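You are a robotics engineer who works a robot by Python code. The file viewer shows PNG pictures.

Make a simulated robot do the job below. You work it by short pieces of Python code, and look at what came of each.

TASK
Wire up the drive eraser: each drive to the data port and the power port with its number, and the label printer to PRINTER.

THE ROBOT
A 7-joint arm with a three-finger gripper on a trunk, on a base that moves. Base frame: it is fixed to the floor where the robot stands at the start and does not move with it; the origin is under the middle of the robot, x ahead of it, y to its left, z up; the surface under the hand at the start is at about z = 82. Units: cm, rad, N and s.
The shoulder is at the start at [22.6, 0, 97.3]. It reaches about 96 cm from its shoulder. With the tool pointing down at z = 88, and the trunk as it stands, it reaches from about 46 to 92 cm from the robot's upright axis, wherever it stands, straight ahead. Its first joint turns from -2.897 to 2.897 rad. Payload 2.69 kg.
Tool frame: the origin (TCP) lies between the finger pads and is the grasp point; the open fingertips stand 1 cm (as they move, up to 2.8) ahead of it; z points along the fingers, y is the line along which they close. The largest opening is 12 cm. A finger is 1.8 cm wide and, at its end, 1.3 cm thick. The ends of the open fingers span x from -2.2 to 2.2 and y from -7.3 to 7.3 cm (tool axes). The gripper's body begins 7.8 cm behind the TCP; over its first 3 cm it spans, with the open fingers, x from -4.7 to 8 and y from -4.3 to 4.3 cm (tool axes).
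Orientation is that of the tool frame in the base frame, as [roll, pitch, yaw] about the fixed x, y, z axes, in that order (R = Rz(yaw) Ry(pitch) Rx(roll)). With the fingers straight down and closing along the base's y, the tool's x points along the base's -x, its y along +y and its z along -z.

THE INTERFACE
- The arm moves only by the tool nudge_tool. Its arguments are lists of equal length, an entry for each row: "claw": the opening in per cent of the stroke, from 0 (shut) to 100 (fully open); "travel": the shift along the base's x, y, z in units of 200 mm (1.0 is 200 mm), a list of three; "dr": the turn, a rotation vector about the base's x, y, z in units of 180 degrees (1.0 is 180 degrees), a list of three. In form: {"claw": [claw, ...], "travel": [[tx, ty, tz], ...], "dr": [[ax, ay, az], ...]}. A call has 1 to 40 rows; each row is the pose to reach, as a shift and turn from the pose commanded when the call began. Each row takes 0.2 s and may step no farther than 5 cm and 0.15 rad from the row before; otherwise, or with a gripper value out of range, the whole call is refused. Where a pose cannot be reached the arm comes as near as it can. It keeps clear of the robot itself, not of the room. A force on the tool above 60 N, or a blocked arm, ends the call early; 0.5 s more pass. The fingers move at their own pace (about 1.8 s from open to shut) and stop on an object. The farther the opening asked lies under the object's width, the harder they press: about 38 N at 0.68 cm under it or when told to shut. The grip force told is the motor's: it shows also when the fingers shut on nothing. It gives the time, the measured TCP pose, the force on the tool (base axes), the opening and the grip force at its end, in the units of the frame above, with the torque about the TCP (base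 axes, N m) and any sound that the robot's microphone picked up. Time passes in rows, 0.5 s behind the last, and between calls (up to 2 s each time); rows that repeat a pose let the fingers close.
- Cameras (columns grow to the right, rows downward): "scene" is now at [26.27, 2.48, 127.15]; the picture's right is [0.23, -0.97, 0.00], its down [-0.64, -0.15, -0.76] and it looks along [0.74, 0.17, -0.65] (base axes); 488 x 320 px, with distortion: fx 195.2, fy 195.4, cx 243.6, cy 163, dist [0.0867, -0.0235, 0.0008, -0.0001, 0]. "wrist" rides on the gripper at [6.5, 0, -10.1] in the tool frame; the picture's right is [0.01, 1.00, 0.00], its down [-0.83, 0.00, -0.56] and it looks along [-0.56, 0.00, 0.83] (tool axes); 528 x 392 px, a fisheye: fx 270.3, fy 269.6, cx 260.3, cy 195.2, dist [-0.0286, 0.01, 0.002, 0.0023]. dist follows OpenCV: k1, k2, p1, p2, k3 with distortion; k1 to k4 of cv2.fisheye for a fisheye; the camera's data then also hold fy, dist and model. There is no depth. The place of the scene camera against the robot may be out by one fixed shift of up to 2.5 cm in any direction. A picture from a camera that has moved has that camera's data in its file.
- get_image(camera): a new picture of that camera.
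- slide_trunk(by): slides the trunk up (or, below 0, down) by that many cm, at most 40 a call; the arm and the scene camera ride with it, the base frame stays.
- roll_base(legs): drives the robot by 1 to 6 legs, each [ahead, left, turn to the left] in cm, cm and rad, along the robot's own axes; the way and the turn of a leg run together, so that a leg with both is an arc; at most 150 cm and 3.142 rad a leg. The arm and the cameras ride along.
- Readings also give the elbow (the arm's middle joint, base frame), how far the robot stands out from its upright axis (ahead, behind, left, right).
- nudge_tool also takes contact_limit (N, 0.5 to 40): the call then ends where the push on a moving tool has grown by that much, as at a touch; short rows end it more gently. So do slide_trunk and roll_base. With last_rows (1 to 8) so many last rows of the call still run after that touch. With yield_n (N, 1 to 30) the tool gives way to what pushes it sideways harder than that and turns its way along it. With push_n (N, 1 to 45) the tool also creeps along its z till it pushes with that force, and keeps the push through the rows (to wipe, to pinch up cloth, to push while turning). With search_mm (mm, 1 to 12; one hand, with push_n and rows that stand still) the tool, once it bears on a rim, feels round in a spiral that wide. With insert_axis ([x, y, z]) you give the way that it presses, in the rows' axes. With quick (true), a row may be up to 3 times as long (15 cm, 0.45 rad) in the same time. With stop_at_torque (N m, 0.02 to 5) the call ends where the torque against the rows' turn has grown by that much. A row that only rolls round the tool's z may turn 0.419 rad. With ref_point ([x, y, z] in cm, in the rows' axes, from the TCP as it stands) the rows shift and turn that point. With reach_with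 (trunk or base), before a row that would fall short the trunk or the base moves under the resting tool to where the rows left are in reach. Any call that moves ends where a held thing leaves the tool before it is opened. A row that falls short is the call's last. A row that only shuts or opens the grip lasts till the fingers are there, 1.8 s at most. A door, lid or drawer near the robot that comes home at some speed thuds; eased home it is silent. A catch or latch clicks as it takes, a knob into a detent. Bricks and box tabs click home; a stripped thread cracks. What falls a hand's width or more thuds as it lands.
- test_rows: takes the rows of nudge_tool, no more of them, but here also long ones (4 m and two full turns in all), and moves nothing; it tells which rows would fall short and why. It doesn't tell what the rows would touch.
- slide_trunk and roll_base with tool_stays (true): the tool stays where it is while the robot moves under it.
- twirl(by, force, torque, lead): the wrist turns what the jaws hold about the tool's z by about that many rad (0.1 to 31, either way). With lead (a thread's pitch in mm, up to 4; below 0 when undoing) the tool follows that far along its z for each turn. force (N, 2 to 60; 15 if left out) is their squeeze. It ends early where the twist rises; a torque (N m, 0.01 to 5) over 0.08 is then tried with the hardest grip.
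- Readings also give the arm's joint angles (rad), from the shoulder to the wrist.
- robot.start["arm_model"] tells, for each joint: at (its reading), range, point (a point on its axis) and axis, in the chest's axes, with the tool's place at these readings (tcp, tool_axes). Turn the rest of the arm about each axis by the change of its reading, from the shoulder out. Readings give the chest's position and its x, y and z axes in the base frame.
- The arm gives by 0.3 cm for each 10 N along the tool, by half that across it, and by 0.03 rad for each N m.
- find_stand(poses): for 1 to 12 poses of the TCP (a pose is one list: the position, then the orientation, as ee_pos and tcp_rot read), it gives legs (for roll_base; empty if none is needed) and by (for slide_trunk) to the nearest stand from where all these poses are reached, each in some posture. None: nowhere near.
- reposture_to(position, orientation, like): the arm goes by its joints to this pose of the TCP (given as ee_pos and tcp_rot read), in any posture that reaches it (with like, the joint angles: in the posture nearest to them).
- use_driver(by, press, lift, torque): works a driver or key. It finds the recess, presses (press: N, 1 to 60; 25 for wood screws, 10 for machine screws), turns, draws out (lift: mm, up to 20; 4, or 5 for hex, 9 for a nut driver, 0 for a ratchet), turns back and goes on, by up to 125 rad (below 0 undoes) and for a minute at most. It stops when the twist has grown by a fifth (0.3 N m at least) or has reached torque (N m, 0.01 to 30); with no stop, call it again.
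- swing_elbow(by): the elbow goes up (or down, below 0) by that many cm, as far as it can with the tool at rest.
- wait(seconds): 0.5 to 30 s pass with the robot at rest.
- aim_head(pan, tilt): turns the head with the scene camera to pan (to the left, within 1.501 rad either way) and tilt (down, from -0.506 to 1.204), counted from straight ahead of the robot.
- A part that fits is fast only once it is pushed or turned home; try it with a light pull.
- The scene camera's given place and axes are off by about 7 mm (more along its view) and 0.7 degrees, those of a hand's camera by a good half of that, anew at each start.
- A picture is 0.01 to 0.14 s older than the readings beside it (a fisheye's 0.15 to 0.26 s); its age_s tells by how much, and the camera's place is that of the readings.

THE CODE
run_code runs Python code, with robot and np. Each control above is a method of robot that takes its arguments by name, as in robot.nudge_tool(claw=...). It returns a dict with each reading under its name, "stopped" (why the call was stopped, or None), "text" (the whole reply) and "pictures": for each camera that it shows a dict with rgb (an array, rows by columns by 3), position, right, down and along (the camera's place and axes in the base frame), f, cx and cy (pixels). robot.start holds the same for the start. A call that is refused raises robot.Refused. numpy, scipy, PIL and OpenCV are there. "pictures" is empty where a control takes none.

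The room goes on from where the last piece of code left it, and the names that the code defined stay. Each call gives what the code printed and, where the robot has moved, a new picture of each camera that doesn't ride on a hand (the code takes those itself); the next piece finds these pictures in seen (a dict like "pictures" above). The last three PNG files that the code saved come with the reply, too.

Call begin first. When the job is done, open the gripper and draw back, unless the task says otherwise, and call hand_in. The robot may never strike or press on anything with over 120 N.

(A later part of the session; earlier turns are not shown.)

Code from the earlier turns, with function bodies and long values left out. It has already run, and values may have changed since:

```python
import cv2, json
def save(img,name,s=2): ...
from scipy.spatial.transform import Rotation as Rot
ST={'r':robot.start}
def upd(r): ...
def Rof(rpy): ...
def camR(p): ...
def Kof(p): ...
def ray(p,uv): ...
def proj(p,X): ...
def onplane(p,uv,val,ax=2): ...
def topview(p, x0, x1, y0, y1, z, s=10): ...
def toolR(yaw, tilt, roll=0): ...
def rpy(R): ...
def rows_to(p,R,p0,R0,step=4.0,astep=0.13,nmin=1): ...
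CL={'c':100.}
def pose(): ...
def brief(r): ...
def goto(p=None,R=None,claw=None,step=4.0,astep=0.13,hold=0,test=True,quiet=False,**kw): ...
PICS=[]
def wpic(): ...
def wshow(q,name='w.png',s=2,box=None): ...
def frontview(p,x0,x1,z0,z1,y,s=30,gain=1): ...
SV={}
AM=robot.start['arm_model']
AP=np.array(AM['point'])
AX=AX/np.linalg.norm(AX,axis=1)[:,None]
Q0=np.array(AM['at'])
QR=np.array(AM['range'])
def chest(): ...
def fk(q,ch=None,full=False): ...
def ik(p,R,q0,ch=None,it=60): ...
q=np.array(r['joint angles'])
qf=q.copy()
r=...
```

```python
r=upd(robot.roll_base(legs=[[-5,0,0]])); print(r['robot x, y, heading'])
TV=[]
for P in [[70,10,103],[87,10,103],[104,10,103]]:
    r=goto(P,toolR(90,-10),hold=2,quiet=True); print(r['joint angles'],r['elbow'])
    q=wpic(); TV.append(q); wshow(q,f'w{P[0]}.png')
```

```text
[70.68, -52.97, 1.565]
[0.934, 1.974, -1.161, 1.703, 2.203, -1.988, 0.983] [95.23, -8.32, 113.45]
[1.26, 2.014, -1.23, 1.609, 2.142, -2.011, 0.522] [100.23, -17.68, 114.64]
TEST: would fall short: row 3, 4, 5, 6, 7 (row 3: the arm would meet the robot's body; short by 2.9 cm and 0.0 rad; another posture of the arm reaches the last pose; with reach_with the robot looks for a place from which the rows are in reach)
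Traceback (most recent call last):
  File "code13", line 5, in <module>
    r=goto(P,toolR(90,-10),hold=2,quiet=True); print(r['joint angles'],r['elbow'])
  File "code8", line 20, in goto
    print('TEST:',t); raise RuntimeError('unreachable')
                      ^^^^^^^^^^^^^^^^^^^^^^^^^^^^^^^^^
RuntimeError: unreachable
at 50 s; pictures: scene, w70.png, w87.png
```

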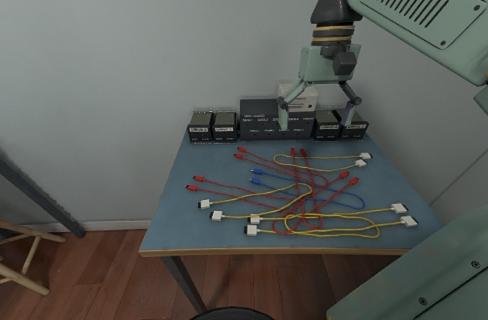

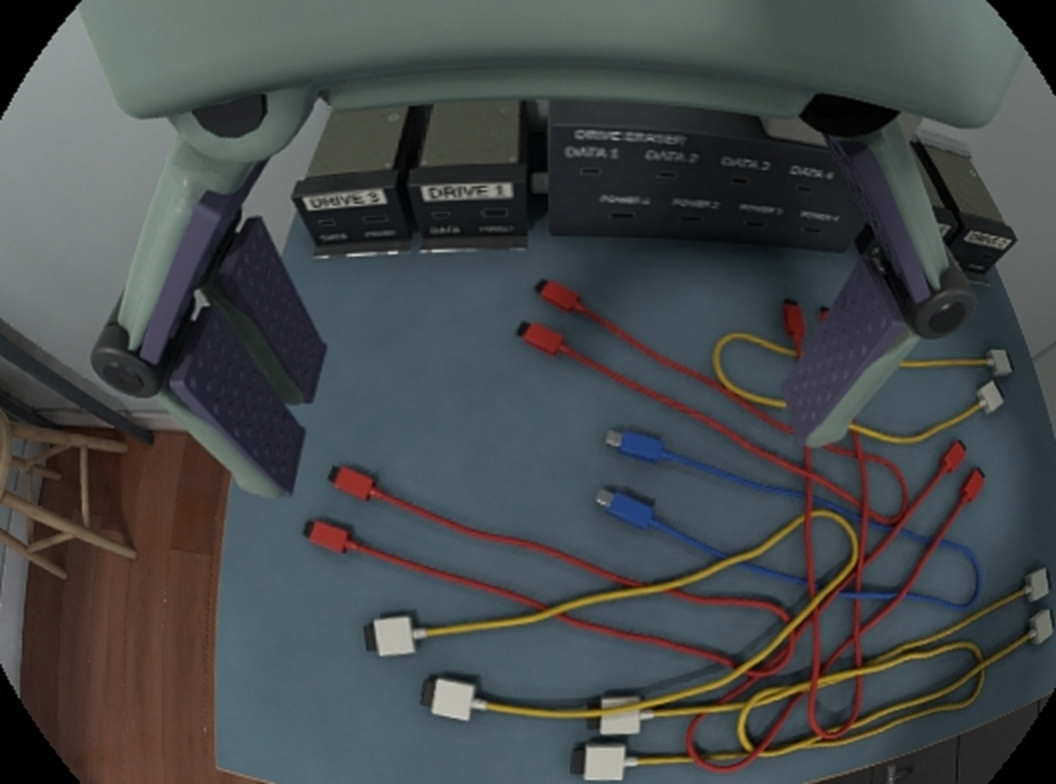

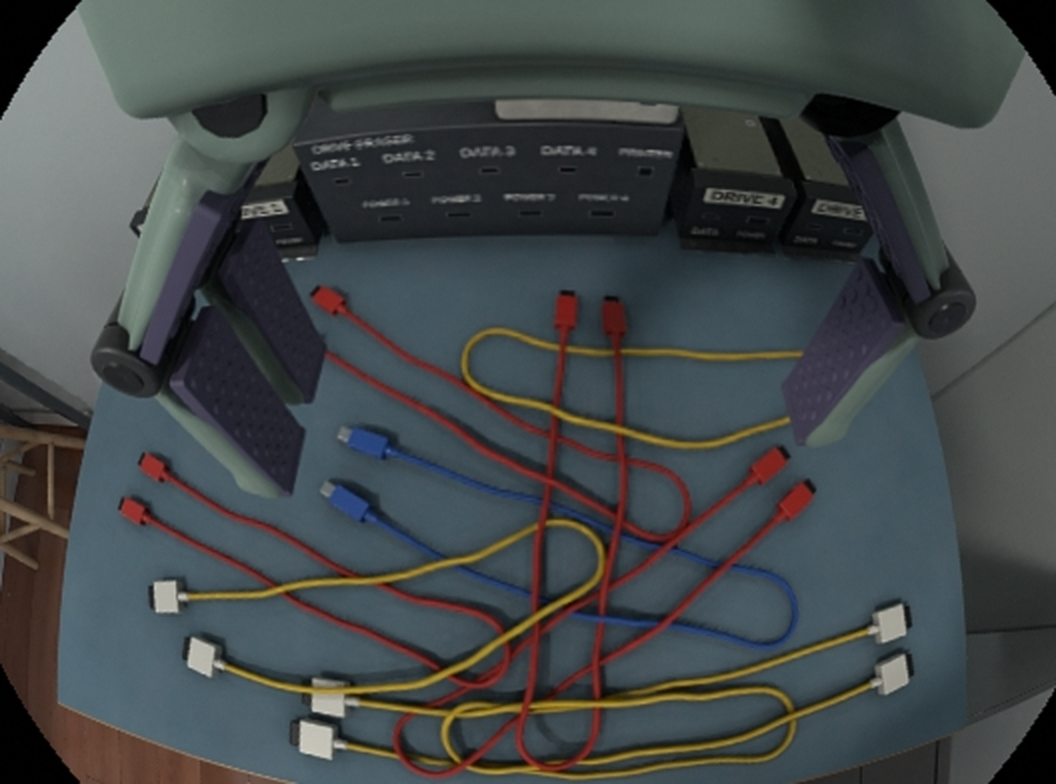

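```python
r=goto([78,5,108],toolR(90,15),hold=1,quiet=True); print(r['joint angles'],r['elbow'])
def grip(c,n=1):
    CL['c']=float(c)
    r=upd(robot.nudge_tool(claw=[float(c)]*n,travel=[[0,0,0]]*n,dr=[[0,0,0]]*n)); return r
FP={}
for c in [30,15,0]:
    r=grip(c,2); brief(r); FP[c]=wpic()
save(np.hstack([FP[c]['rgb'][100:330,150:370][::-1,::-1] for c in FP]),'f.png',2.4)
```

```text
[1.403, 1.977, -0.834, 2.016, 2.098, -1.808, 0.862] [101.87, -22.52, 114.43]
t 53.4 p [ 78.11   4.94 107.72] rpy [3.14, 0.259, -1.578] F [-0.4, -0.1, 0.3] M [0.04, -0.01, 0.03] w 3.62 ff 0.1 stop: None
   >> ['mean force: [-0.07, -0.25, -0.1]', "joints allow a turn about the tool's z of: [0.0, -3.84]"]
t 54.4 p [ 78.11   4.94 107.72] rpy [3.14, 0.259, -1.578] F [-0.4, -1.0, -0.2] M [-0.03, 0.0, -0.02] w 1.78 ff 0.0 stop: None
   >> ['mean force: [0.24, -0.03, -0.09]', "joints allow a turn about the tool's z of: [0.0, -3.84]"]
t 55.6 p [ 78.11   4.94 107.72] rpy [3.14, 0.259, -1.578] F [-0.8, -0.3, 0.0] M [-0.01, -0.03, 0.04] w 0.0 ff 30.1 stop: None
   >> ['mean force: [0.13, 0.09, 0.18]', "joints allow a turn about the tool's z of: [0.0, -3.84]"]
at 56 s; pictures: scene, f.png
```

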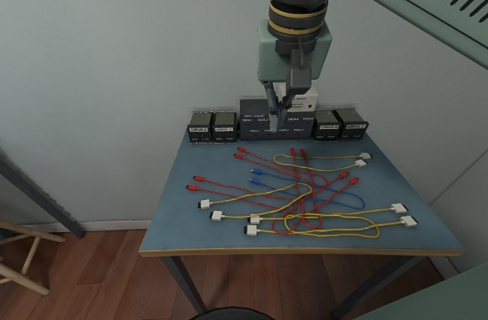

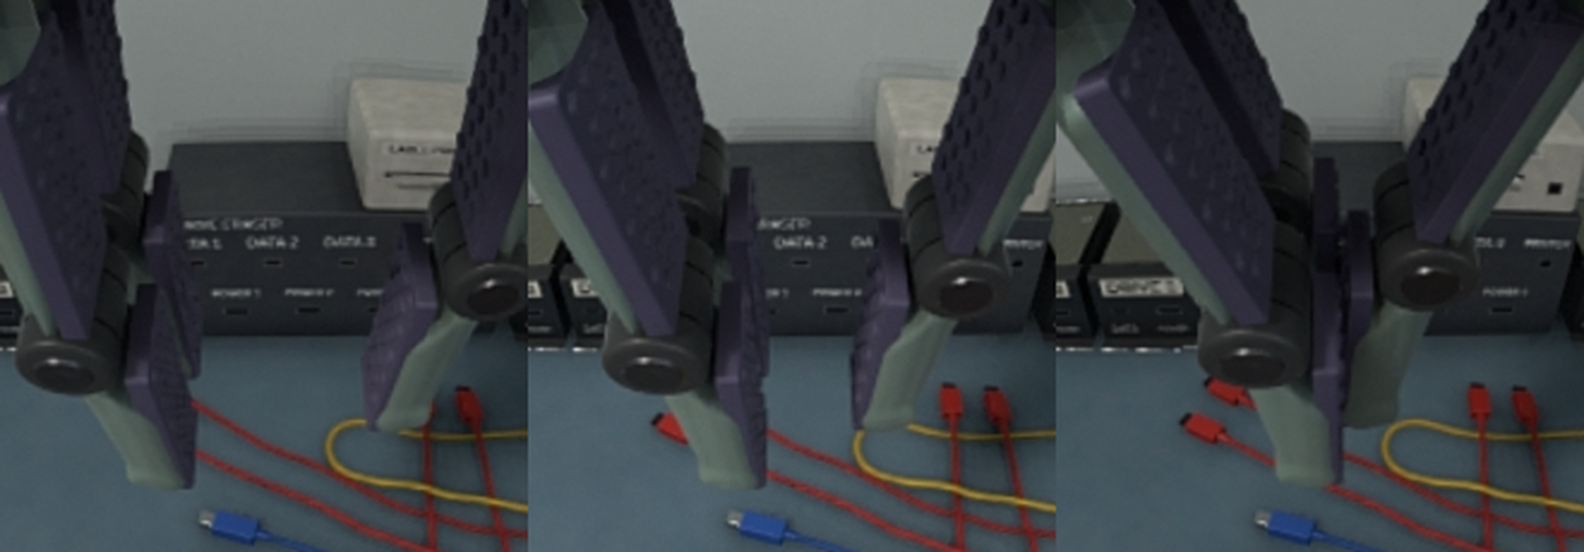

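```python
def toolcam(q):
    Rt,t=q['Rt'],q['tcp']; c=dict(q)
    c['position']=Rt.T@(q['position']-t)
    for k in('right','down','along'): c[k]=Rt.T@q[k]
    return c
for q in PICS[:4]+PICS[-2:]:
    c=toolcam(q); print(c['position'].round(3),c['right']*100,c['along']*100)
c=toolcam(FP[30])
for (X,Y),x in [((193,487),2.2),((200,375),-0.4),((370,428),0.9),((150,287),2.2),((415,224),0.9)]:
    print(onplane(c,[[369.5-X/2.4,329.5-Y/2.4]],x,0))
r=grip(100,2)
CAL=[SV[84],SV[73],SV[61],SV[95]]
for P,yaw,tl,ro in [([84,18,96],90,30,0),([92,23,94],90,30,0),([101,23,91],90,30,0),([108,24,90],90,30,0),([104,22,92],115,25,0),([94,22,92],65,25,0),([86,24,92],115,15,0),([80,24,92],65,15,0),([72,22,92],90,40,15),([66,24,92],115,20,0),([58,24,90],70,20,0),([56,25,90],90,15,0)]:
    r=goto(P,toolR(yaw,tl,ro),hold=3,quiet=True); print(r['joint angles'],r['elbow'])
    CAL.append(wpic())
save(np.vstack([np.hstack([q['rgb'][::-1,::-1] for q in CAL[4+3*i:7+3*i]]) for i in range(4)]),'c.png',1)
```

```text
[  6.43   0.11 -10.23] [  0.59 100.     0.13] [-55.52   0.23  83.17]
[  6.74  -0.   -10.09] [  0.49 100.    -0.06] [-55.5    0.32  83.19]
[  6.34   0.07 -10.12] [  0.38 100.    -0.12] [-55.49   0.31  83.19]
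[  6.43  -0.06 -10.09] [  0.39 100.     0.07] [-55.59   0.15  83.13]
[  6.3    0.1  -10.23] [  0.4  100.    -0.25] [-55.54   0.43  83.15]
[  6.3    0.1  -10.23] [  0.4  100.    -0.25] [-55.54   0.43  83.15]
[[2.2  1.48 1.63]]
[[-0.4   1.48  1.83]]
[[ 0.9  -2.04  1.72]]
[[ 2.2   1.33 -4.77]]
[[ 0.9  -1.77 -4.37]]
[1.382, 1.73, -1.15, 2.054, 1.573, -1.466, 0.723] [105.06, -21.04, 104.85]
[1.379, 1.658, -1.218, 1.833, 1.508, -1.419, 0.471] [105.44, -20.57, 102.46]
[1.45, 1.613, -1.253, 1.693, 1.52, -1.37, 0.248] [106.1, -22.83, 100.23]
[1.431, 1.564, -1.246, 1.484, 1.517, -1.375, 0.04] [105.97, -21.99, 99.64]
[1.384, 1.555, -1.185, 1.435, 1.667, -1.545, -0.374] [105.61, -20.48, 100.21]
[1.335, 1.682, -1.288, 1.845, 1.391, -1.557, 0.941] [105.02, -18.69, 103.86]
[1.15, 1.649, -1.244, 1.635, 1.658, -1.634, 0.068] [102.1, -12.94, 102.78]
[1.025, 1.765, -1.332, 1.742, 1.564, -1.67, 1.164] [99.08, -9.22, 106.8]
[1.229, 1.546, -1.262, 2.197, 1.272, -1.251, 1.1] [103.83, -15.09, 99.49]
[0.897, 1.723, -1.295, 1.829, 1.623, -1.489, 0.522] [96.61, -5.99, 105.62]
[0.6, 1.861, -1.471, 1.777, 1.527, -1.595, 1.534] [87.81, 0.18, 109.74]
[0.574, 1.813, -1.436, 1.684, 1.588, -1.562, 1.122] [87.0, 0.82, 108.35]
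at 78 s; pictures: scene, c.png
```

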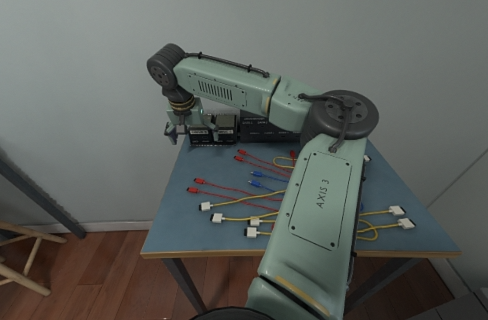

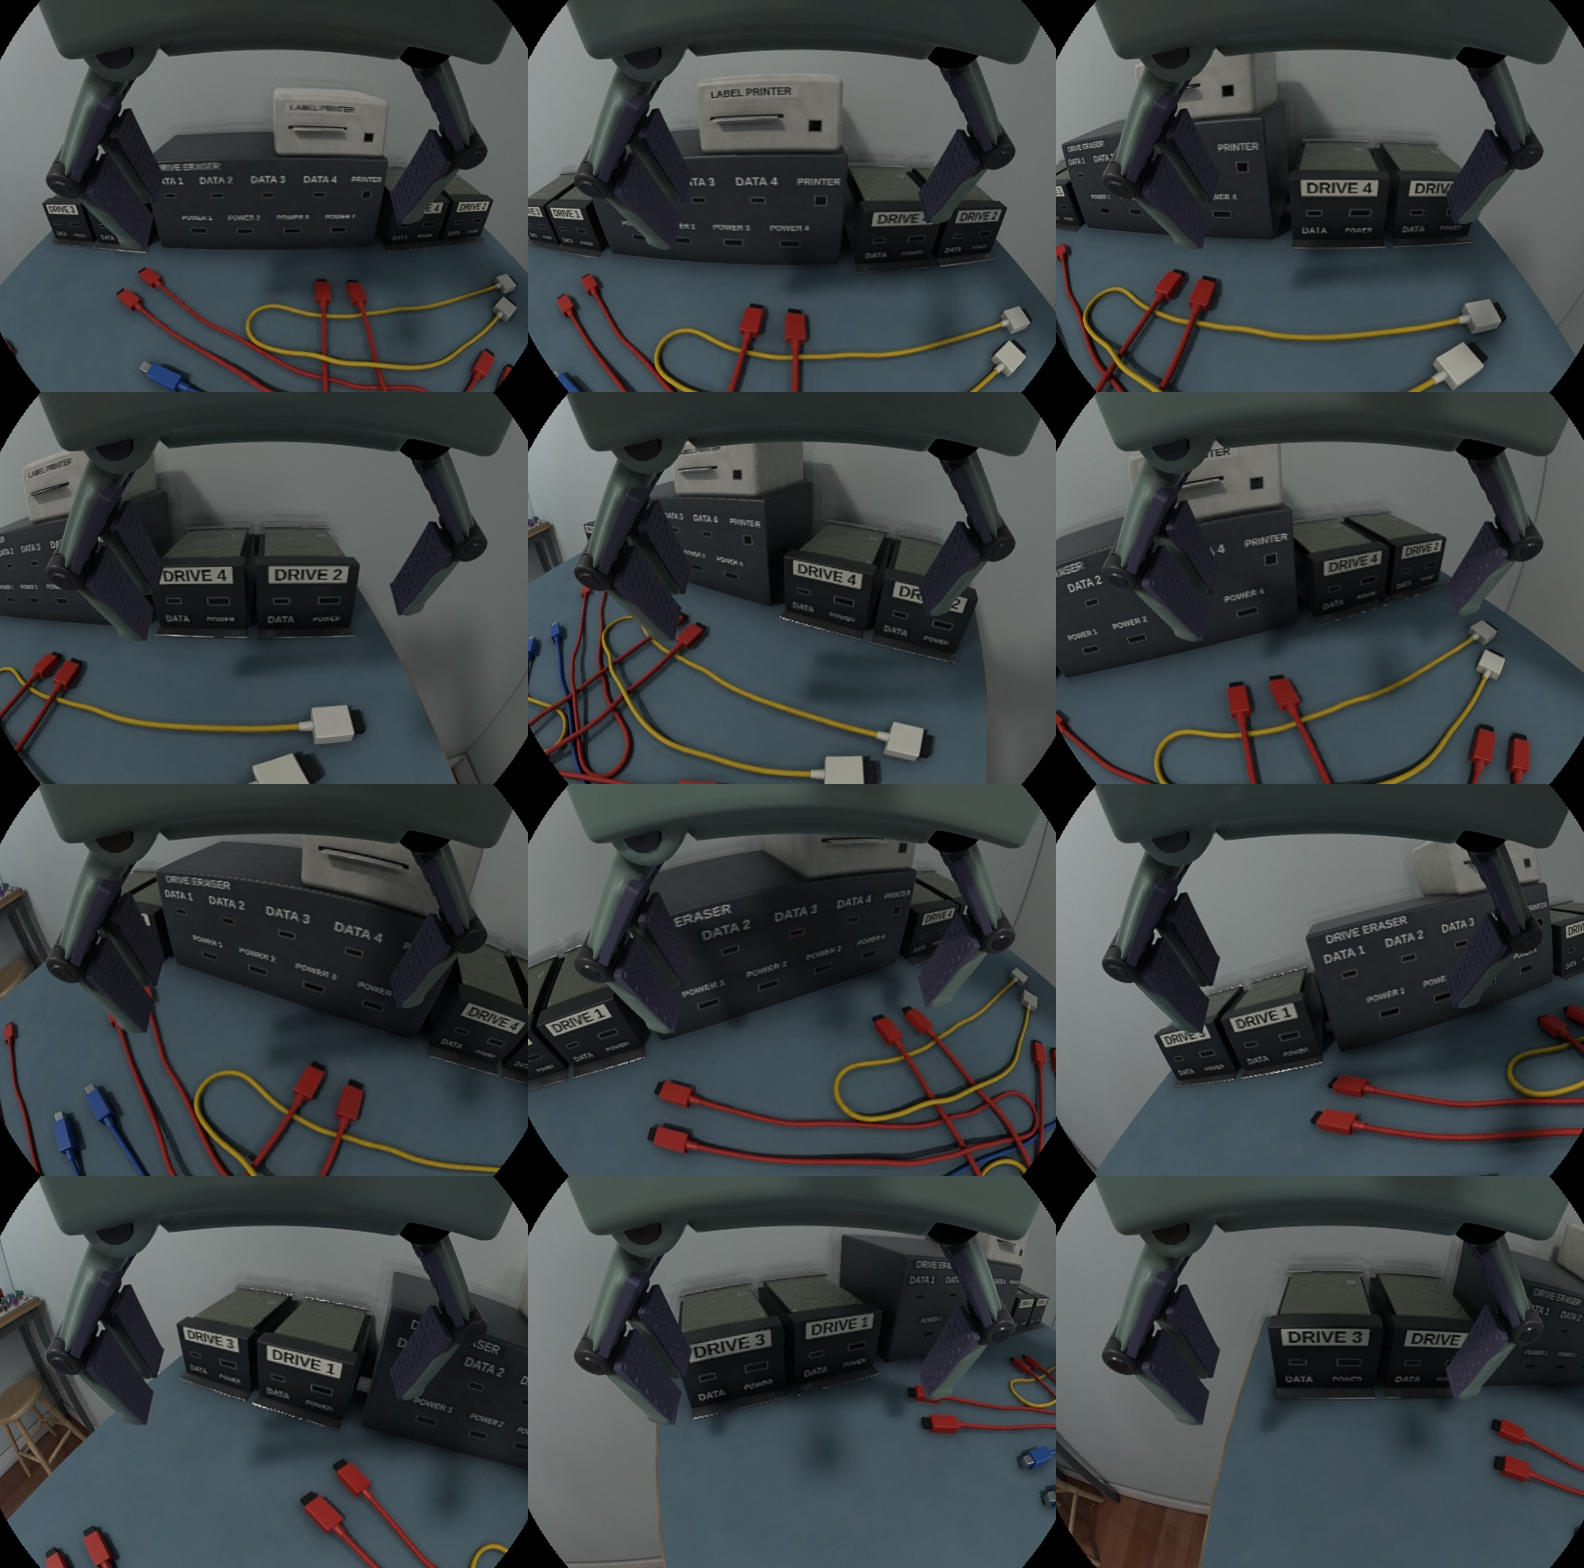

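```python
def f2(X,Y,s=2): return [527-((X+.5)/s-.5),391-((Y+.5)/s-.5)]
man={84:dict(D2=(388,333),D3=(531,332),D4=(675,333),P1=(341,436),P2=(466,437),P3=(598,437),P4=(724,436),LP=(809,176),d4D=(884,428),d4P=(940,425),d2D=(1000,422),d2P=(1039,420),d1D=(114,425),d1P=(168,428),d3D=(21,420),d3P=(57,423)),
73:dict(D1=(544,343),D2=(689,343),P1=(611,449),P2=(736,445),P4=(925,437),PR=(987,352),LP=(1007,222),d1P=(377,444),d3D=(137,437)),
61:dict(d3D=(362,436),d3P=(457,437),d1D=(589,437),d1P=(687,436),D2=(940,346),D3=(1008,351),P1=(873,434),P2=(950,430),P3=(1010,427)),
95:dict(D4=(372,335),PR=(517,332),P3=(329,438),P4=(452,440),LP=(494,153),d4D=(665,434),d4P=(756,433),d2P=(918,427),P1=(144,431),D1=(84,350),d2D=(856,429))}
def tri(obs):
    A=np.zeros((3,3)); b=np.zeros(3)
    for q,uv in obs:
        d=ray(q,[uv])[0]; M=np.eye(3)-np.outer(d,d); A+=M; b+=M@q['position']
    return np.linalg.solve(A,b)
PORT={}
for n in ['d3D','d3P','d1D','d1P','D1','D2','D3','D4','PR','P1','P2','P3','P4','LP','d4D','d4P','d2D','d2P']:
    obs=[(SV[k],f2(*man[k][n])) for k in man if n in man[k]]
    PORT[n]=tri(obs); print(n,PORT[n],[np.round(proj(q,PORT[n])[0]-uv,1) for q,uv in obs])
# mosaic of rectified patches
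def patch(q,P,hw=1.6,hh=1.2,s=30,gain=2.0):
    return frontview(q,P[0]-hw+.5/s,P[0]+hw,P[2]-hh,P[2]+hh-.5/s,P[1],s,gain)
rows=[]
for n in ['D3','P3','PR','LP','d4D','d4P','d1D','d1P']:
    rows.append(np.hstack([patch(q,PORT[n],gain=1 if n=='LP' else 2.5)[:72,:96] for q in CAL]))
save(np.vstack(rows),'m.png',1)
```

```text
d3D [54.23 31.83 85.27] [array([-0.3,  1.4]), array([ 0.5, -1. ]), array([-0.2, -0.9])]
d3P [58.06 31.79 85.23] [array([-0.1,  1.4]), array([ 0., -2.])]
d1D [63.11 31.8  85.29] [array([-0.1,  1.3]), array([ 0. , -1.7])]
d1P [66.97 31.81 85.36] [array([0. , 2.2]), array([-0.2, -1.5]), array([ 0.1, -1.1])]
D1 [73.4  32.07 89.33] [array([-0. , -2.2]), array([0. , 1.6])]
D2 [78.53 31.78 89.6 ] [array([0.3, 1.7]), array([-0.7, -0.7]), array([ 0.4, -0.8])]
D3 [83.7  31.75 89.59] [array([-0.1,  1.3]), array([ 0.1, -0.9])]
D4 [88.91 31.95 89.44] [array([ 0.1, -0.6]), array([-0.1,  0.6])]
PR [94.12 31.98 89.58] [array([ 0. , -1.1]), array([-0. ,  1.5])]
P1 [76.07 31.97 85.09] [array([-1.1,  1.2]), array([-1. , -1.3]), array([ 0.9, -1.6]), array([1. , 1.5])]
P2 [81.16 31.88 85.27] [array([0.4, 1.7]), array([-1. , -0.7]), array([ 0.5, -0.8])]
P3 [86.43 31.92 85.17] [array([-1.2,  0.5]), array([ 0.4, -1.4]), array([0.8, 1.4])]
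P4 [91.58 32.05 85.09] [array([0.4, 0.4]), array([-0.2, -1.1]), array([-0.3,  0.9])]
LP [93.45 31.89 95.73] [array([ 0.9, -0.1]), array([-0.3, -1. ]), array([-0.5,  1.5])]
d4D [99.76 31.79 85.45] [array([0.1, 0.3]), array([-0.1, -0.3])]
d4P [103.61  31.8   85.48] [array([ 0.1, -0. ]), array([-0.1,  0.1])]
d2D [108.5   31.67  85.62] [array([0.1, 0.1]), array([-0.2, -0.2])]
d2P [111.84  31.23  85.9 ] [array([0.2, 0.1]), array([-0.2, -0.1])]
at 78 s; pictures: m.png
```

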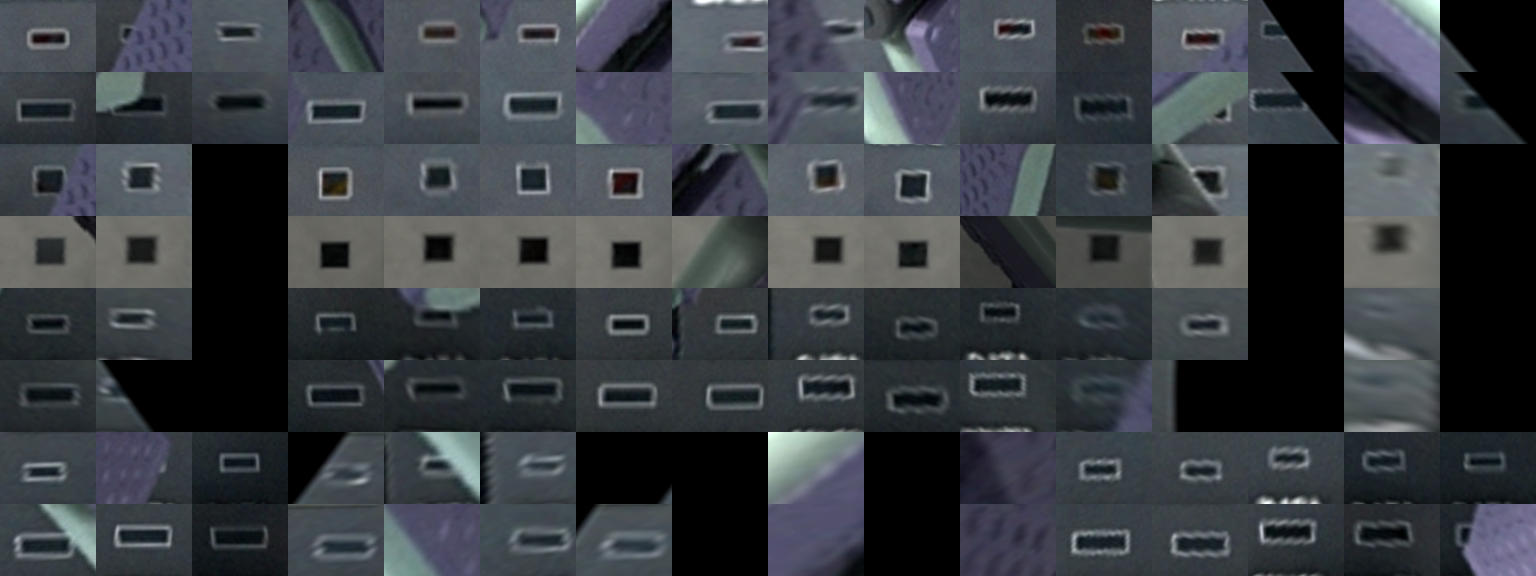

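```python
from scipy.optimize import least_squares
def ptype(n): return 'U' if n in('PR','LP') else ('P' if (n[0]=='P' or n[-1]=='P') else 'D')
HOLE={'D':(1.14,0.36),'P':(1.70,0.40),'U':(0.88,0.82)}
def templ(n,s=30):
    w,h=HOLE[ptype(n)]; S=s*4
    xs=(np.arange(int((w+0.9)*s)//2*2*4+4)-(int((w+0.9)*s)//2*2*4+3)/2)/S; zs=(np.arange(int((h+0.9)*s)//2*2*4+4)-(int((h+0.9)*s)//2*2*4+3)/2)/S
    X,Z=np.meshgrid(xs,zs); T=np.full(X.shape,1.0)
    if n!='LP': T[(abs(X)<w/2+0.1)&(abs(Z)<h/2+0.1)]=2.2
    T[(abs(X)<w/2)&(abs(Z)<h/2)]=0.3
    T=cv2.resize(T,(T.shape[1]//4,T.shape[0]//4),interpolation=cv2.INTER_AREA)
    return cv2.GaussianBlur(T,(0,0),1.3).astype(np.float32)
def rect(q,P,ex,ez,hw,hh,s=30):
    xs=np.arange(-int(hw*s),int(hw*s)+1)/s; zs=-np.arange(-int(hh*s),int(hh*s)+1)/s
    X,Z=np.meshgrid(xs,zs); Pp=np.array(P)+X.reshape(-1,1)*np.array(ex)+Z.reshape(-1,1)*np.array(ez)
    uv=proj(q,Pp).astype(np.float32).reshape(X.shape+(2,))
    return cv2.remap(q['rgb'],uv[...,0],uv[...,1],cv2.INTER_CUBIC)
def detport(q,n,P=None,rng=0.9,s=30):
    P=PORT[n] if P is None else P
    w,h=HOLE[ptype(n)]
    im=rect(q,P,[1,0,0],[0,0,1],w/2+.45+rng,h/2+.45+rng,s); g=im.astype(np.float32).mean(2)
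    T=templ(n,s); m=cv2.matchTemplate(g,T,cv2.TM_CCOEFF_NORMED)
    iy,ix=np.unravel_index(m.argmax(),m.shape)
    if not(0<iy<m.shape[0]-1 and 0<ix<m.shape[1]-1): return None,0
    dx=.5*(m[iy,ix-1]-m[iy,ix+1])/(m[iy,ix-1]-2*m[iy,ix]+m[iy,ix+1]); dy=.5*(m[iy-1,ix]-m[iy+1,ix])/(m[iy-1,ix]-2*m[iy,ix]+m[iy+1,ix])
    X=P+np.array([(ix+dx-(m.shape[1]-1)/2)/s,0,-(iy+dy-(m.shape[0]-1)/2)/s])
    return X,m.max()
PORT['d2P']=np.array([112.4,31.8,85.45])
OBS=[]
for i,q in enumerate(CAL):
    got=[]
    for n in PORT:
        if np.linalg.norm(PORT[n]-q['position'])>30: continue
        X,sc=detport(q,n)
        if sc>0.7: OBS.append((i,n,proj(q,X)[0],sc)); got.append(f'{n}:{sc:.2f}')
    print(i,got)
names=list(PORT)
HE0=(np.array([6.5,0,-10.1]),np.mean([camR(toolcam(q)) for q in PICS],0))
U,_,Vt=np.linalg.svd(HE0[1]); HE0=(np.mean([toolcam(q)['position'] for q in PICS],0),U@Vt); print(HE0)
def mkcam(q,t,R):
    c=dict(q); c['position']=t; c['right'],c['down'],c['along']=R.T; return c
def basepose(q,mode):
    t1=q['tcp']+q['Rt']@HE0[0]; R1=q['Rt']@HE0[1]
    if mode=='tool': return t1,R1
    if mode=='cam': return q['position'],camR(q)
def BA(mode,sp=0.08,sr=0.003):
    def unpack(x):
        return x[:6],x[6:6+54].reshape(18,3),x[60:].reshape(-1,6)
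    def res(x):
        he,P,dv=unpack(x); out=[]
        for i,q in enumerate(CAL):
            t,R=basepose(q,mode)
            t=t+R@he[:3]+dv[i,:3]; R=Rot.from_rotvec(dv[i,3:]).as_matrix()@R@Rot.from_rotvec(he[3:]).as_matrix()
            o=[ob for ob in OBS if ob[0]==i]
            if o: out.append(((proj(mkcam(q,t,R),P[[names.index(ob[1]) for ob in o]])-np.array([ob[2] for ob in o]))/0.25).ravel())
        out+= [(dv[:,:3]/sp).ravel(),(dv[:,3:]/sr).ravel(),he[:3]/0.4,he[3:]/0.007]
        return np.concatenate(out)
    x0=np.r_[np.zeros(6),np.array([PORT[n] for n in names]).ravel(),np.zeros(6*len(CAL))]
    s=least_squares(res,x0,loss='soft_l1',f_scale=2)
    he,P,dv=unpack(s.x); sd=np.sqrt(np.diag(np.linalg.inv(s.jac.T@s.jac)))
    print(mode,'cost',s.cost,'he',he[:3],he[3:]*57.3,'sd',sd[:3],sd[3:6]*57.3,'dv rms',dv[:,:3].std(0),dv[:,3:].std(0)*1000,'px',np.std(s.fun[:2*len(OBS)])*.25)
    return he,P,dv
for mode in('tool','cam'):
    he,P,dv=BA(mode)
    print({n:P[i].round(2).tolist() for i,n in enumerate(names)})
```

```text
0 ['d1D:0.87', 'D2:0.94', 'D3:0.92', 'D4:0.89', 'PR:0.85', 'P1:0.83', 'P2:0.77', 'P3:0.80', 'P4:0.83', 'LP:0.97', 'd4D:0.94', 'd4P:0.80']
1 ['d3D:0.71', 'd1P:0.86', 'D1:0.94', 'D2:0.96', 'PR:0.88', 'P1:0.81', 'P2:0.85', 'LP:0.98']
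2 ['d3D:0.87', 'd3P:0.73', 'd1D:0.77', 'd1P:0.80', 'D2:0.89', 'D3:0.90', 'P1:0.73']
3 ['D1:0.72', 'D4:0.96', 'PR:0.96', 'P1:0.80', 'P3:0.83', 'P4:0.77', 'LP:0.99', 'd4D:0.73', 'd4P:0.85', 'd2P:0.77']
4 ['D1:0.91', 'D2:0.92', 'D3:0.83', 'D4:0.86', 'PR:0.88', 'P2:0.75', 'P3:0.85', 'LP:0.98']
5 ['D3:0.94', 'D4:0.95', 'PR:0.93', 'LP:0.99', 'd4D:0.73', 'd4P:0.81', 'd2D:0.78']
6 ['PR:0.93', 'P2:0.73', 'P4:0.75', 'LP:0.99', 'd4D:0.90', 'd4P:0.82', 'd2D:0.88']
7 ['d4D:0.88', 'd4P:0.74', 'd2D:0.90', 'd2P:0.84']
8 ['D4:0.85', 'PR:0.88', 'P4:0.76', 'LP:0.99', 'd4D:0.81', 'd4P:0.78', 'd2D:0.87', 'd2P:0.81']
9 ['D2:0.94', 'PR:0.95', 'P1:0.77', 'P2:0.79', 'P4:0.77', 'LP:0.98', 'd4D:0.82', 'd4P:0.79', 'd2D:0.72']
10 ['D1:0.89', 'D2:0.88', 'D3:0.94', 'D4:0.94', 'P1:0.77', 'P2:0.81', 'P3:0.79', 'P4:0.82', 'd4D:0.87', 'd4P:0.80']
11 ['d1D:0.87', 'd1P:0.81', 'D2:0.92', 'D3:0.89', 'D4:0.87', 'PR:0.90', 'P1:0.77', 'P2:0.79', 'P3:0.77', 'LP:0.89']
12 ['d3P:0.78', 'd1D:0.85', 'd1P:0.80', 'D1:0.93', 'D2:0.92', 'D3:0.90', 'P1:0.79', 'P2:0.72', 'LP:0.98']
13 ['d3D:0.75', 'd3P:0.72', 'd1D:0.80', 'd1P:0.78', 'D2:0.94', 'P1:0.80', 'P2:0.81']
14 ['d3D:0.79', 'd3P:0.73', 'd1D:0.80', 'd1P:0.79', 'D1:0.72']
15 ['d3D:0.70', 'd3P:0.71', 'd1D:0.70', 'D2:0.78']
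(array([  6.44,   0.04, -10.15]), array([[ 0.  , -0.83, -0.56],
       [ 1.  ,  0.  ,  0.  ],
       [-0.  , -0.56,  0.83]]))
tool cost 30.991647356878318 he [ 0.39 -0.25  0.25] [0.32 0.29 0.38] sd [0.09 0.15 0.12] [0.17 0.11 0.1 ] dv rms [0.06 0.02 0.05] [1.3  1.09 1.61] px 0.092278779736105
{'d3D': [53.46, 32.08, 84.91], 'd3P': [57.36, 32.1, 84.88], 'd1D': [62.44, 32.08, 84.9], 'd1P': [66.34, 32.09, 84.89], 'D1': [72.92, 32.09, 89.08], 'D2': [78.11, 32.09, 89.08], 'D3': [83.31, 32.1, 89.08], 'D4': [88.51, 32.1, 89.08], 'PR': [93.7, 32.1, 89.08], 'P1': [75.53, 32.1, 84.69], 'P2': [80.72, 32.12, 84.67], 'P3': [85.93, 32.11, 84.67], 'P4': [91.12, 32.12, 84.66], 'LP': [93.1, 32.08, 95.27], 'd4D': [99.41, 32.11, 84.87], 'd4P': [103.31, 32.09, 84.89], 'd2D': [108.39, 32.13, 84.86], 'd2P': [112.28, 32.1, 84.88]}
cam cost 33.05109200788009 he [ 0.42 -0.09  0.1 ] [0.4  0.32 0.34] sd [0.09 0.15 0.12] [0.17 0.11 0.1 ] dv rms [0.08 0.05 0.03] [0.94 1.38 1.44] px 0.0922219875461109
{'d3D': [53.46, 31.99, 85.06], 'd3P': [57.36, 31.99, 85.04], 'd1D': [62.43, 31.97, 85.07], 'd1P': [66.32, 31.99, 85.06], 'D1': [72.9, 32.0, 89.24], 'D2': [78.08, 32.01, 89.25], 'D3': [83.29, 32.03, 89.24], 'D4': [88.49, 32.03, 89.25], 'PR': [93.69, 32.04, 89.25], 'P1': [75.5, 32.02, 84.86], 'P2': [80.7, 32.04, 84.83], 'P3': [85.91, 32.04, 84.84], 'P4': [91.1, 32.05, 84.83], 'LP': [93.08, 32.02, 95.45], 'd4D': [99.4, 32.06, 85.05], 'd4P': [103.3, 32.04, 85.07], 'd2D': [108.38, 32.08, 85.03], 'd2P': [112.28, 32.07, 85.06]}
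at 78 s; pictures: none, as the robot has not moved
```

```python
_bp=basepose
def basepose(q,mode='avg'):
    if mode!='avg': return _bp(q,mode)
    t1,R1=_bp(q,'tool'); t2,R2=_bp(q,'cam')
    return (t1+t2)/2,Rot.from_matrix([R1,R2]).mean().as_matrix()
he,P,dv=BA('avg',0.06,0.002)
PORT={n:P[i].copy() for i,n in enumerate(names)}
HEt=HE0[0]+HE0[1]@he[:3]; HER=HE0[1]@Rot.from_rotvec(he[3:]).as_matrix(); HEc=he.copy()
print(HEt,{n:v.round(2).tolist() for n,v in PORT.items()})
def cal(q):
    t,R=basepose(q); c=mkcam(q,t+R@HEc[:3],R@Rot.from_rotvec(HEc[3:]).as_matrix())
    c['Rt']=camR(c)@HER.T; c['tcp']=c['position']-c['Rt']@HEt
    return c
def intool(q): return mkcam(q,HEt,HER)
c=intool(FP[30])
for (X,Y),x in [((193,487),2.2),((200,375),-0.4),((370,428),0.9)]:
    print(onplane(c,[[369.5-X/2.4,329.5-Y/2.4]],x,0))
r=goto([59,21,88],toolR(90,0),claw=17,hold=2,quiet=True); r=grip(17,2)
r=goto([59,21,85.5],hold=3); z0=r['ee_pos'][2]
r=goto([59,21,82.5],step=0.15,contact_limit=2.5); r=upd(robot.wait(seconds=0.5)); brief(r)
q=wpic(); print(cal(q)['tcp'])
r=goto([59,21,86],toolR(90,15),hold=2,quiet=True)
r=goto([59,21,82.5],step=0.15,contact_limit=2.5); r=upd(robot.wait(seconds=0.5)); brief(r)
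q=wpic(); print(cal(q)['tcp']); wshow(q)
r=goto([59,21,88],toolR(90,15),hold=2,quiet=True)
```

```text
avg cost 35.512086032504044 he [ 0.41 -0.18  0.18] [0.39 0.32 0.37] sd [0.07 0.12 0.09] [0.13 0.09 0.07] dv rms [0.06 0.02 0.03] [0.62 0.89 1.17] px 0.09642015168867162
[ 6.49  0.45 -9.9 ] {'d3D': [53.45, 32.0, 84.98], 'd3P': [57.35, 32.02, 84.95], 'd1D': [62.42, 32.0, 84.97], 'd1P': [66.32, 32.02, 84.96], 'D1': [72.89, 32.04, 89.14], 'D2': [78.08, 32.04, 89.14], 'D3': [83.28, 32.06, 89.13], 'D4': [88.49, 32.07, 89.14], 'PR': [93.69, 32.07, 89.13], 'P1': [75.5, 32.05, 84.75], 'P2': [80.7, 32.07, 84.73], 'P3': [85.9, 32.07, 84.73], 'P4': [91.1, 32.09, 84.72], 'LP': [93.08, 32.05, 95.33], 'd4D': [99.4, 32.09, 84.92], 'd4P': [103.3, 32.08, 84.94], 'd2D': [108.39, 32.11, 84.91], 'd2P': [112.29, 32.09, 84.93]}
[[2.2  1.99 2.77]]
[[-0.4   1.95  2.69]]
[[ 0.9  -1.74  2.72]]
t 80.8 p [58.93 20.93 85.32] rpy [3.139, 0.002, -1.567] F [0.0, 0.1, 0.7] M [0.04, -0.03, -0.05] w 2.02 ff 0.1 stop: None
   >> ['mean force: [-0.03, 0.03, -0.24]', "joints allow a turn about the tool's z of: [2.094, -4.014]"]
t 82.7 p [58.86 20.85 84.8 ] rpy [3.139, 0.002, -1.567] F [0.3, -0.8, 1.3] M [0.0, 0.0, 0.0] w 2.02 ff 0.1 stop: stopped in row 7: the force on the tool changed by as much as was asked; the commanded pose now lies on the row's line, as far along as the tool got
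   >> ["joints allow a turn about the tool's z of: [2.094, -4.014]", "stopped in row 7: the force on the tool changed by as much as was asked; the commanded pose now lies on the row's line, as far along as the tool got"]
t 83.2 p [58.86 20.85 84.8 ] rpy [3.139, 0.002, -1.567] F [-0.1, 0.2, 0.5] M [-0.01, 0.01, 0.0] w 2.02 ff 0.0 stop: None
   >> ['mean force: [0.04, -0.3, 0.32]']
[58.86 20.87 84.77]
t 86.0 p [59.11 21.05 85.27] rpy [3.139, 0.262, -1.573] F [-0.6, -0.3, -0.2] M [0.02, 0.0, 0.03] w 2.02 ff 0.2 stop: stopped in row 7: the force on the tool changed by as much as was asked; the commanded pose now lies on the row's line, as far along as the tool got
   >> ["joints allow a turn about the tool's z of: [1.745, -4.189]", "stopped in row 7: the force on the tool changed by as much as was asked; the commanded pose now lies on the row's line, as far along as the tool got"]
t 86.5 p [59.11 21.06 85.27] rpy [3.141, 0.262, -1.573] F [-0.5, -0.1, -0.1] M [-0.03, 0.0, -0.02] w 2.02 ff 0.1 stop: None
   >> ['mean force: [0.34, -0.46, 0.16]']
[59.04 21.03 85.23]
at 87 s; pictures: scene, w.png
```

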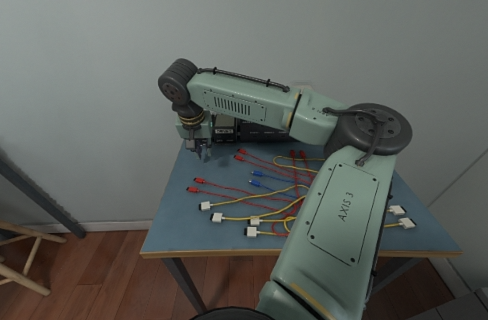

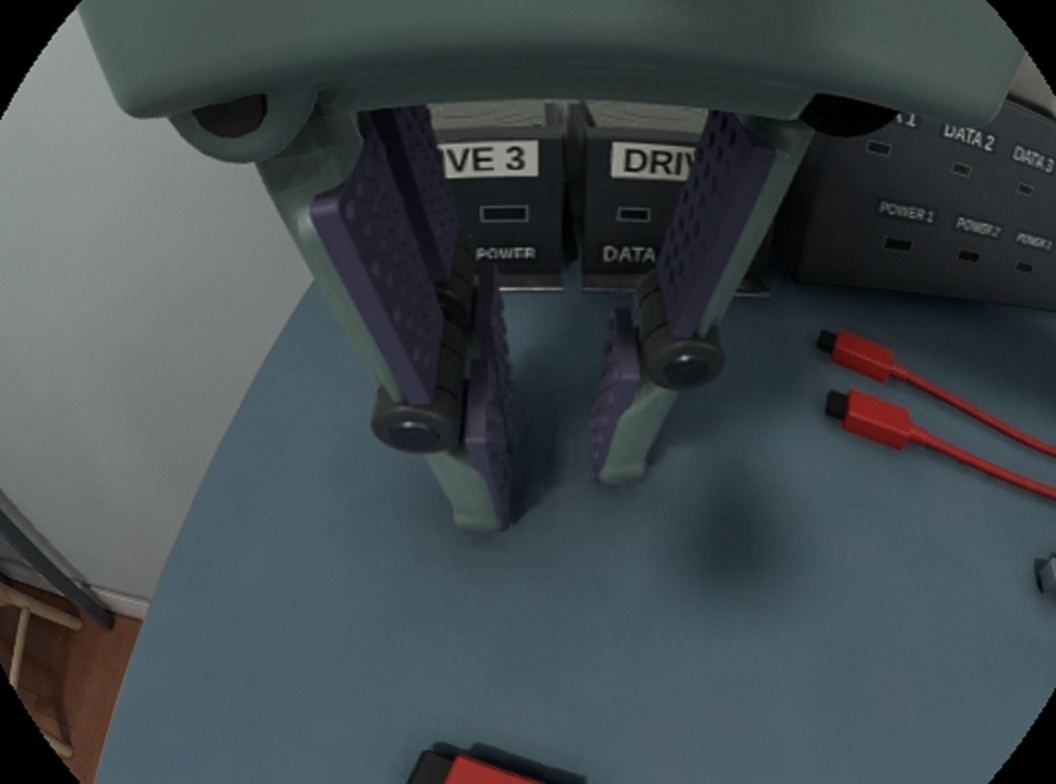

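```python
ZT=82.0
def pinview(q,P,hw=3.0,hh=2.2,s=70,gain=1.3):
    # virtual upright pinhole view centred on P
    d=np.array(P)-q['position']; d/=np.linalg.norm(d)
    ex=np.cross(d,[0,0,1.]); ex/=np.linalg.norm(ex); ez=np.cross(ex,d)
    im=rect(q,P,ex,ez,hw,hh,s)
    def to(X):
        X=np.array(X,float).reshape(-1,3); v=X-q['position']; v=v*((np.array(P)-q['position'])@d/(v@d))[:,None]+q['position']-P
        return np.stack([int(hw*s)+v@ex*s,int(hh*s)-v@ez*s],1)
    def fr(uv):
        X=np.array(P)+(uv[0]-int(hw*s))/s*ex-(uv[1]-int(hh*s))/s*ez
        return proj(q,X)[0]
    return np.clip(im*gain,0,255).astype(np.uint8),to,fr
r=goto([64,21,90],toolR(90,30),claw=100,quiet=True); grip(100,2)
PV={}
for nm,P,C in [('r',[69.5,26,86],[70,22.8,82.5]),('b',[74.5,14,86.5],[75.5,11.3,82.5]),('w',[61,7.5,86.5],[61.5,3,82.5])]:
    r=goto(np.array(P)+[0,0,3],toolR(90,30),quiet=True)
    r=goto(P,toolR(90,30),hold=3,quiet=True); q1=cal(wpic())
    r=goto(np.array(P)+[0,5 if nm!='r' else 1,3],toolR(90,0),hold=3,quiet=True); q2=cal(wpic())
    PV[nm]=(q1,q2,C)
save(np.vstack([np.hstack([pinview(q,C,3.5,2.5)[0] for q in (a,b)]) for a,b,C in PV.values()]),'p.png',1)
```

```text
at 100 s; pictures: scene, p.png
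```

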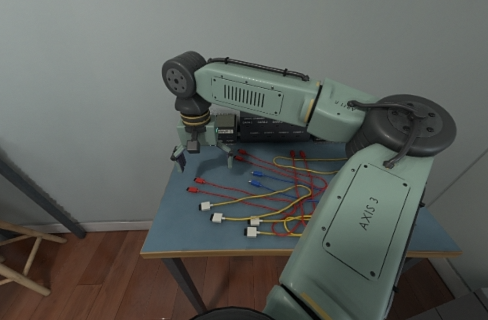

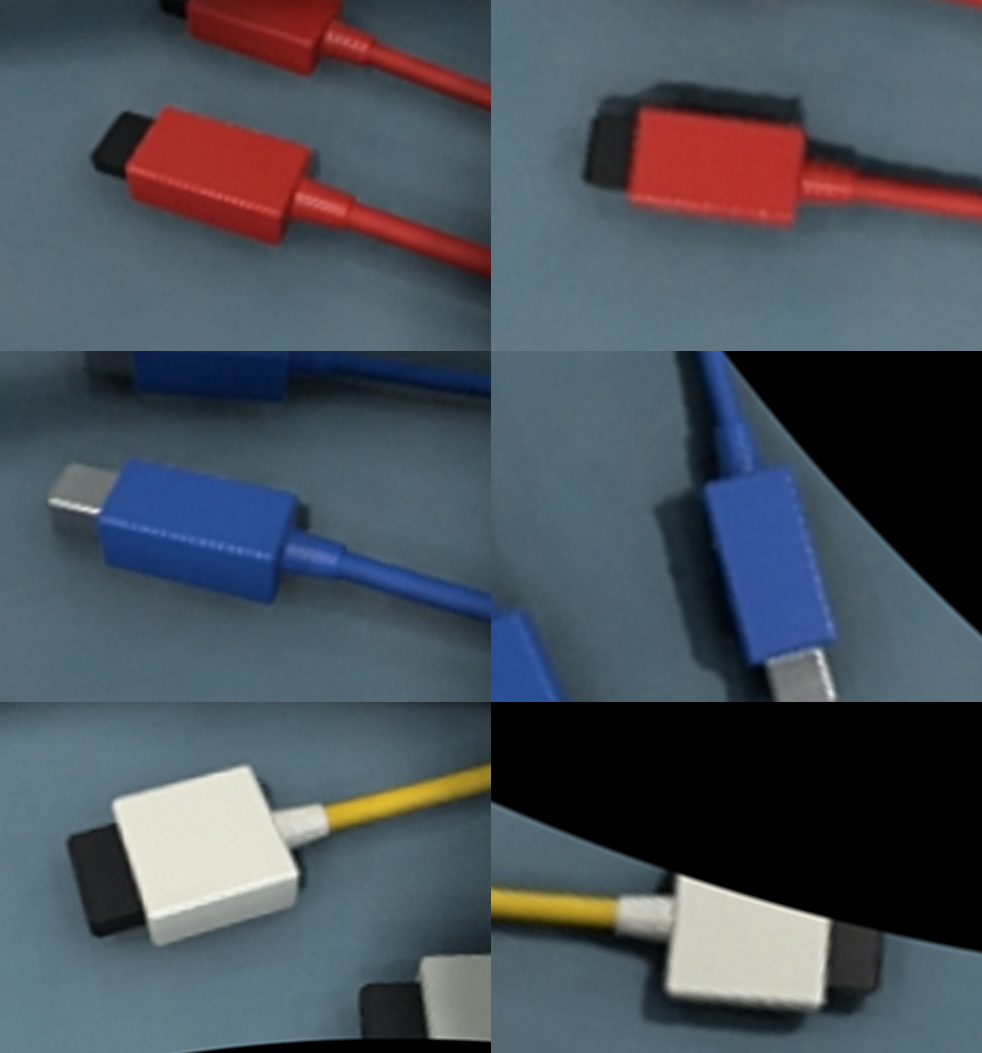

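```python
pts={'r':(0,[(128,166),(165,106),(313,146),(283,212),(131,203),(279,243),(92,152),(124,111),(94,168)],160),
'b':(351,[(100,514),(127,460),(298,493),(278,556),(106,563),(273,603),(49,499),(70,463),(55,527)],165),
'w':(702,[(148,918),(113,802),(249,765),(297,874),(156,946),(297,905),(91,925),(67,836),(95,937)],190)}
for nm,(oy,pp,yaw0) in pts.items():
    q,_,C=PV[nm]; _,to,fr=pinview(q,C,3.5,2.5)
    def model(x):
        cx,cy,yaw,L,W,H,nl,nw,nh=x
        f=np.array([np.cos(yaw),np.sin(yaw),0]); l=np.array([-f[1],f[0],0]); u=np.array([0,0,1.]); o=np.array([cx,cy,ZT+H/2])
        loc=[(0,W/2,H/2),(0,-W/2,H/2),(-L,-W/2,H/2),(-L,W/2,H/2),(0,W/2,-H/2),(-L,W/2,-H/2),(nl,nw/2,nh/2),(nl,-nw/2,nh/2),(nl,nw/2,-nh/2)]
        return np.array([o+a*f+b*l+c*u for a,b,c in loc])
    s=least_squares(lambda x:(to(model(x))-(np.array(pp)-[0,oy])).ravel(),[C[0]-1,C[1],np.radians(yaw0),2.4,1.5,.9,.7,1,.4])
    print(nm,s.x,np.degrees(s.x[2]),np.abs(s.fun).max())
```

```text
r [68.66 23.54  2.65  2.3   1.29  0.75  0.68  0.93  0.34] 151.58464552342082 3.739228639062844
b [73.75 11.93  2.66  2.52  1.14  1.04  0.88  0.72  0.64] 152.4000139625775 2.600812513979335
w [59.92  3.39  3.32  2.14  2.12  0.79  0.77  1.58  0.36] 190.4140247017097 1.5697730006539814
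at 100 s; pictures: none, as the robot has not moved
```

```python
q=cal(CAL[5]); im=rect(q,[88,32.05,92],[1,0,0],[0,0,1],12,11,30); im=np.clip(im*1.6,0,255).astype(np.uint8)
for z in range(82,103,2): cv2.line(im,(0,int((103-z)*30)),(12,int((103-z)*30)),(255,255,0),1); cv2.putText(im,str(z),(14,int((103-z)*30)+4),0,0.4,(255,255,0))
for x in range(78,100,2): cv2.line(im,(int((x-76)*30),0),(int((x-76)*30),12),(255,255,0),1); cv2.putText(im,str(x),(int((x-76)*30)-8,24),0,0.4,(255,255,0))
save(im,'e.png',1)
r=goto([68,8,100],toolR(90,0),claw=18,quiet=True)
r=goto([70,3,112],toolR(180,0),hold=2); print(r['joint angles'])
r=upd(robot.aim_head(pan=0,tilt=0.25))
s=robot.get_image(camera='scene')['pictures']['scene']
p,R=pose()
im=rect(s,p+[0,-4.3,8],[1,0,0],[0,0,1],12,13,30); im=np.clip(im*1.4,0,255).astype(np.uint8)
for k in range(-12,13,1): cv2.line(im,(360+30*k,0),(360+30*k,10 if k else 780),(255,255,0),1); cv2.line(im,(0,390+30*k),(10 if k else 720,390+30*k),(255,255,0),1)
save(im,'g.png',1)
```

```text
t 104.7 p [ 69.98   3.21 111.71] rpy [3.141, 0.0, -0.001] F [-0.6, -0.1, 0.5] M [-0.03, 0.02, -0.01] w 2.16 ff 0.1 stop: None
   >> ['mean force: [-0.24, 0.33, 0.3]', "joints allow a turn about the tool's z of: [3.491, -2.443]"]
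[1.084, 2.061, -0.874, 1.829, 2.297, -2.014, -0.478]
at 106 s; pictures: scene, e.png, g.png
```

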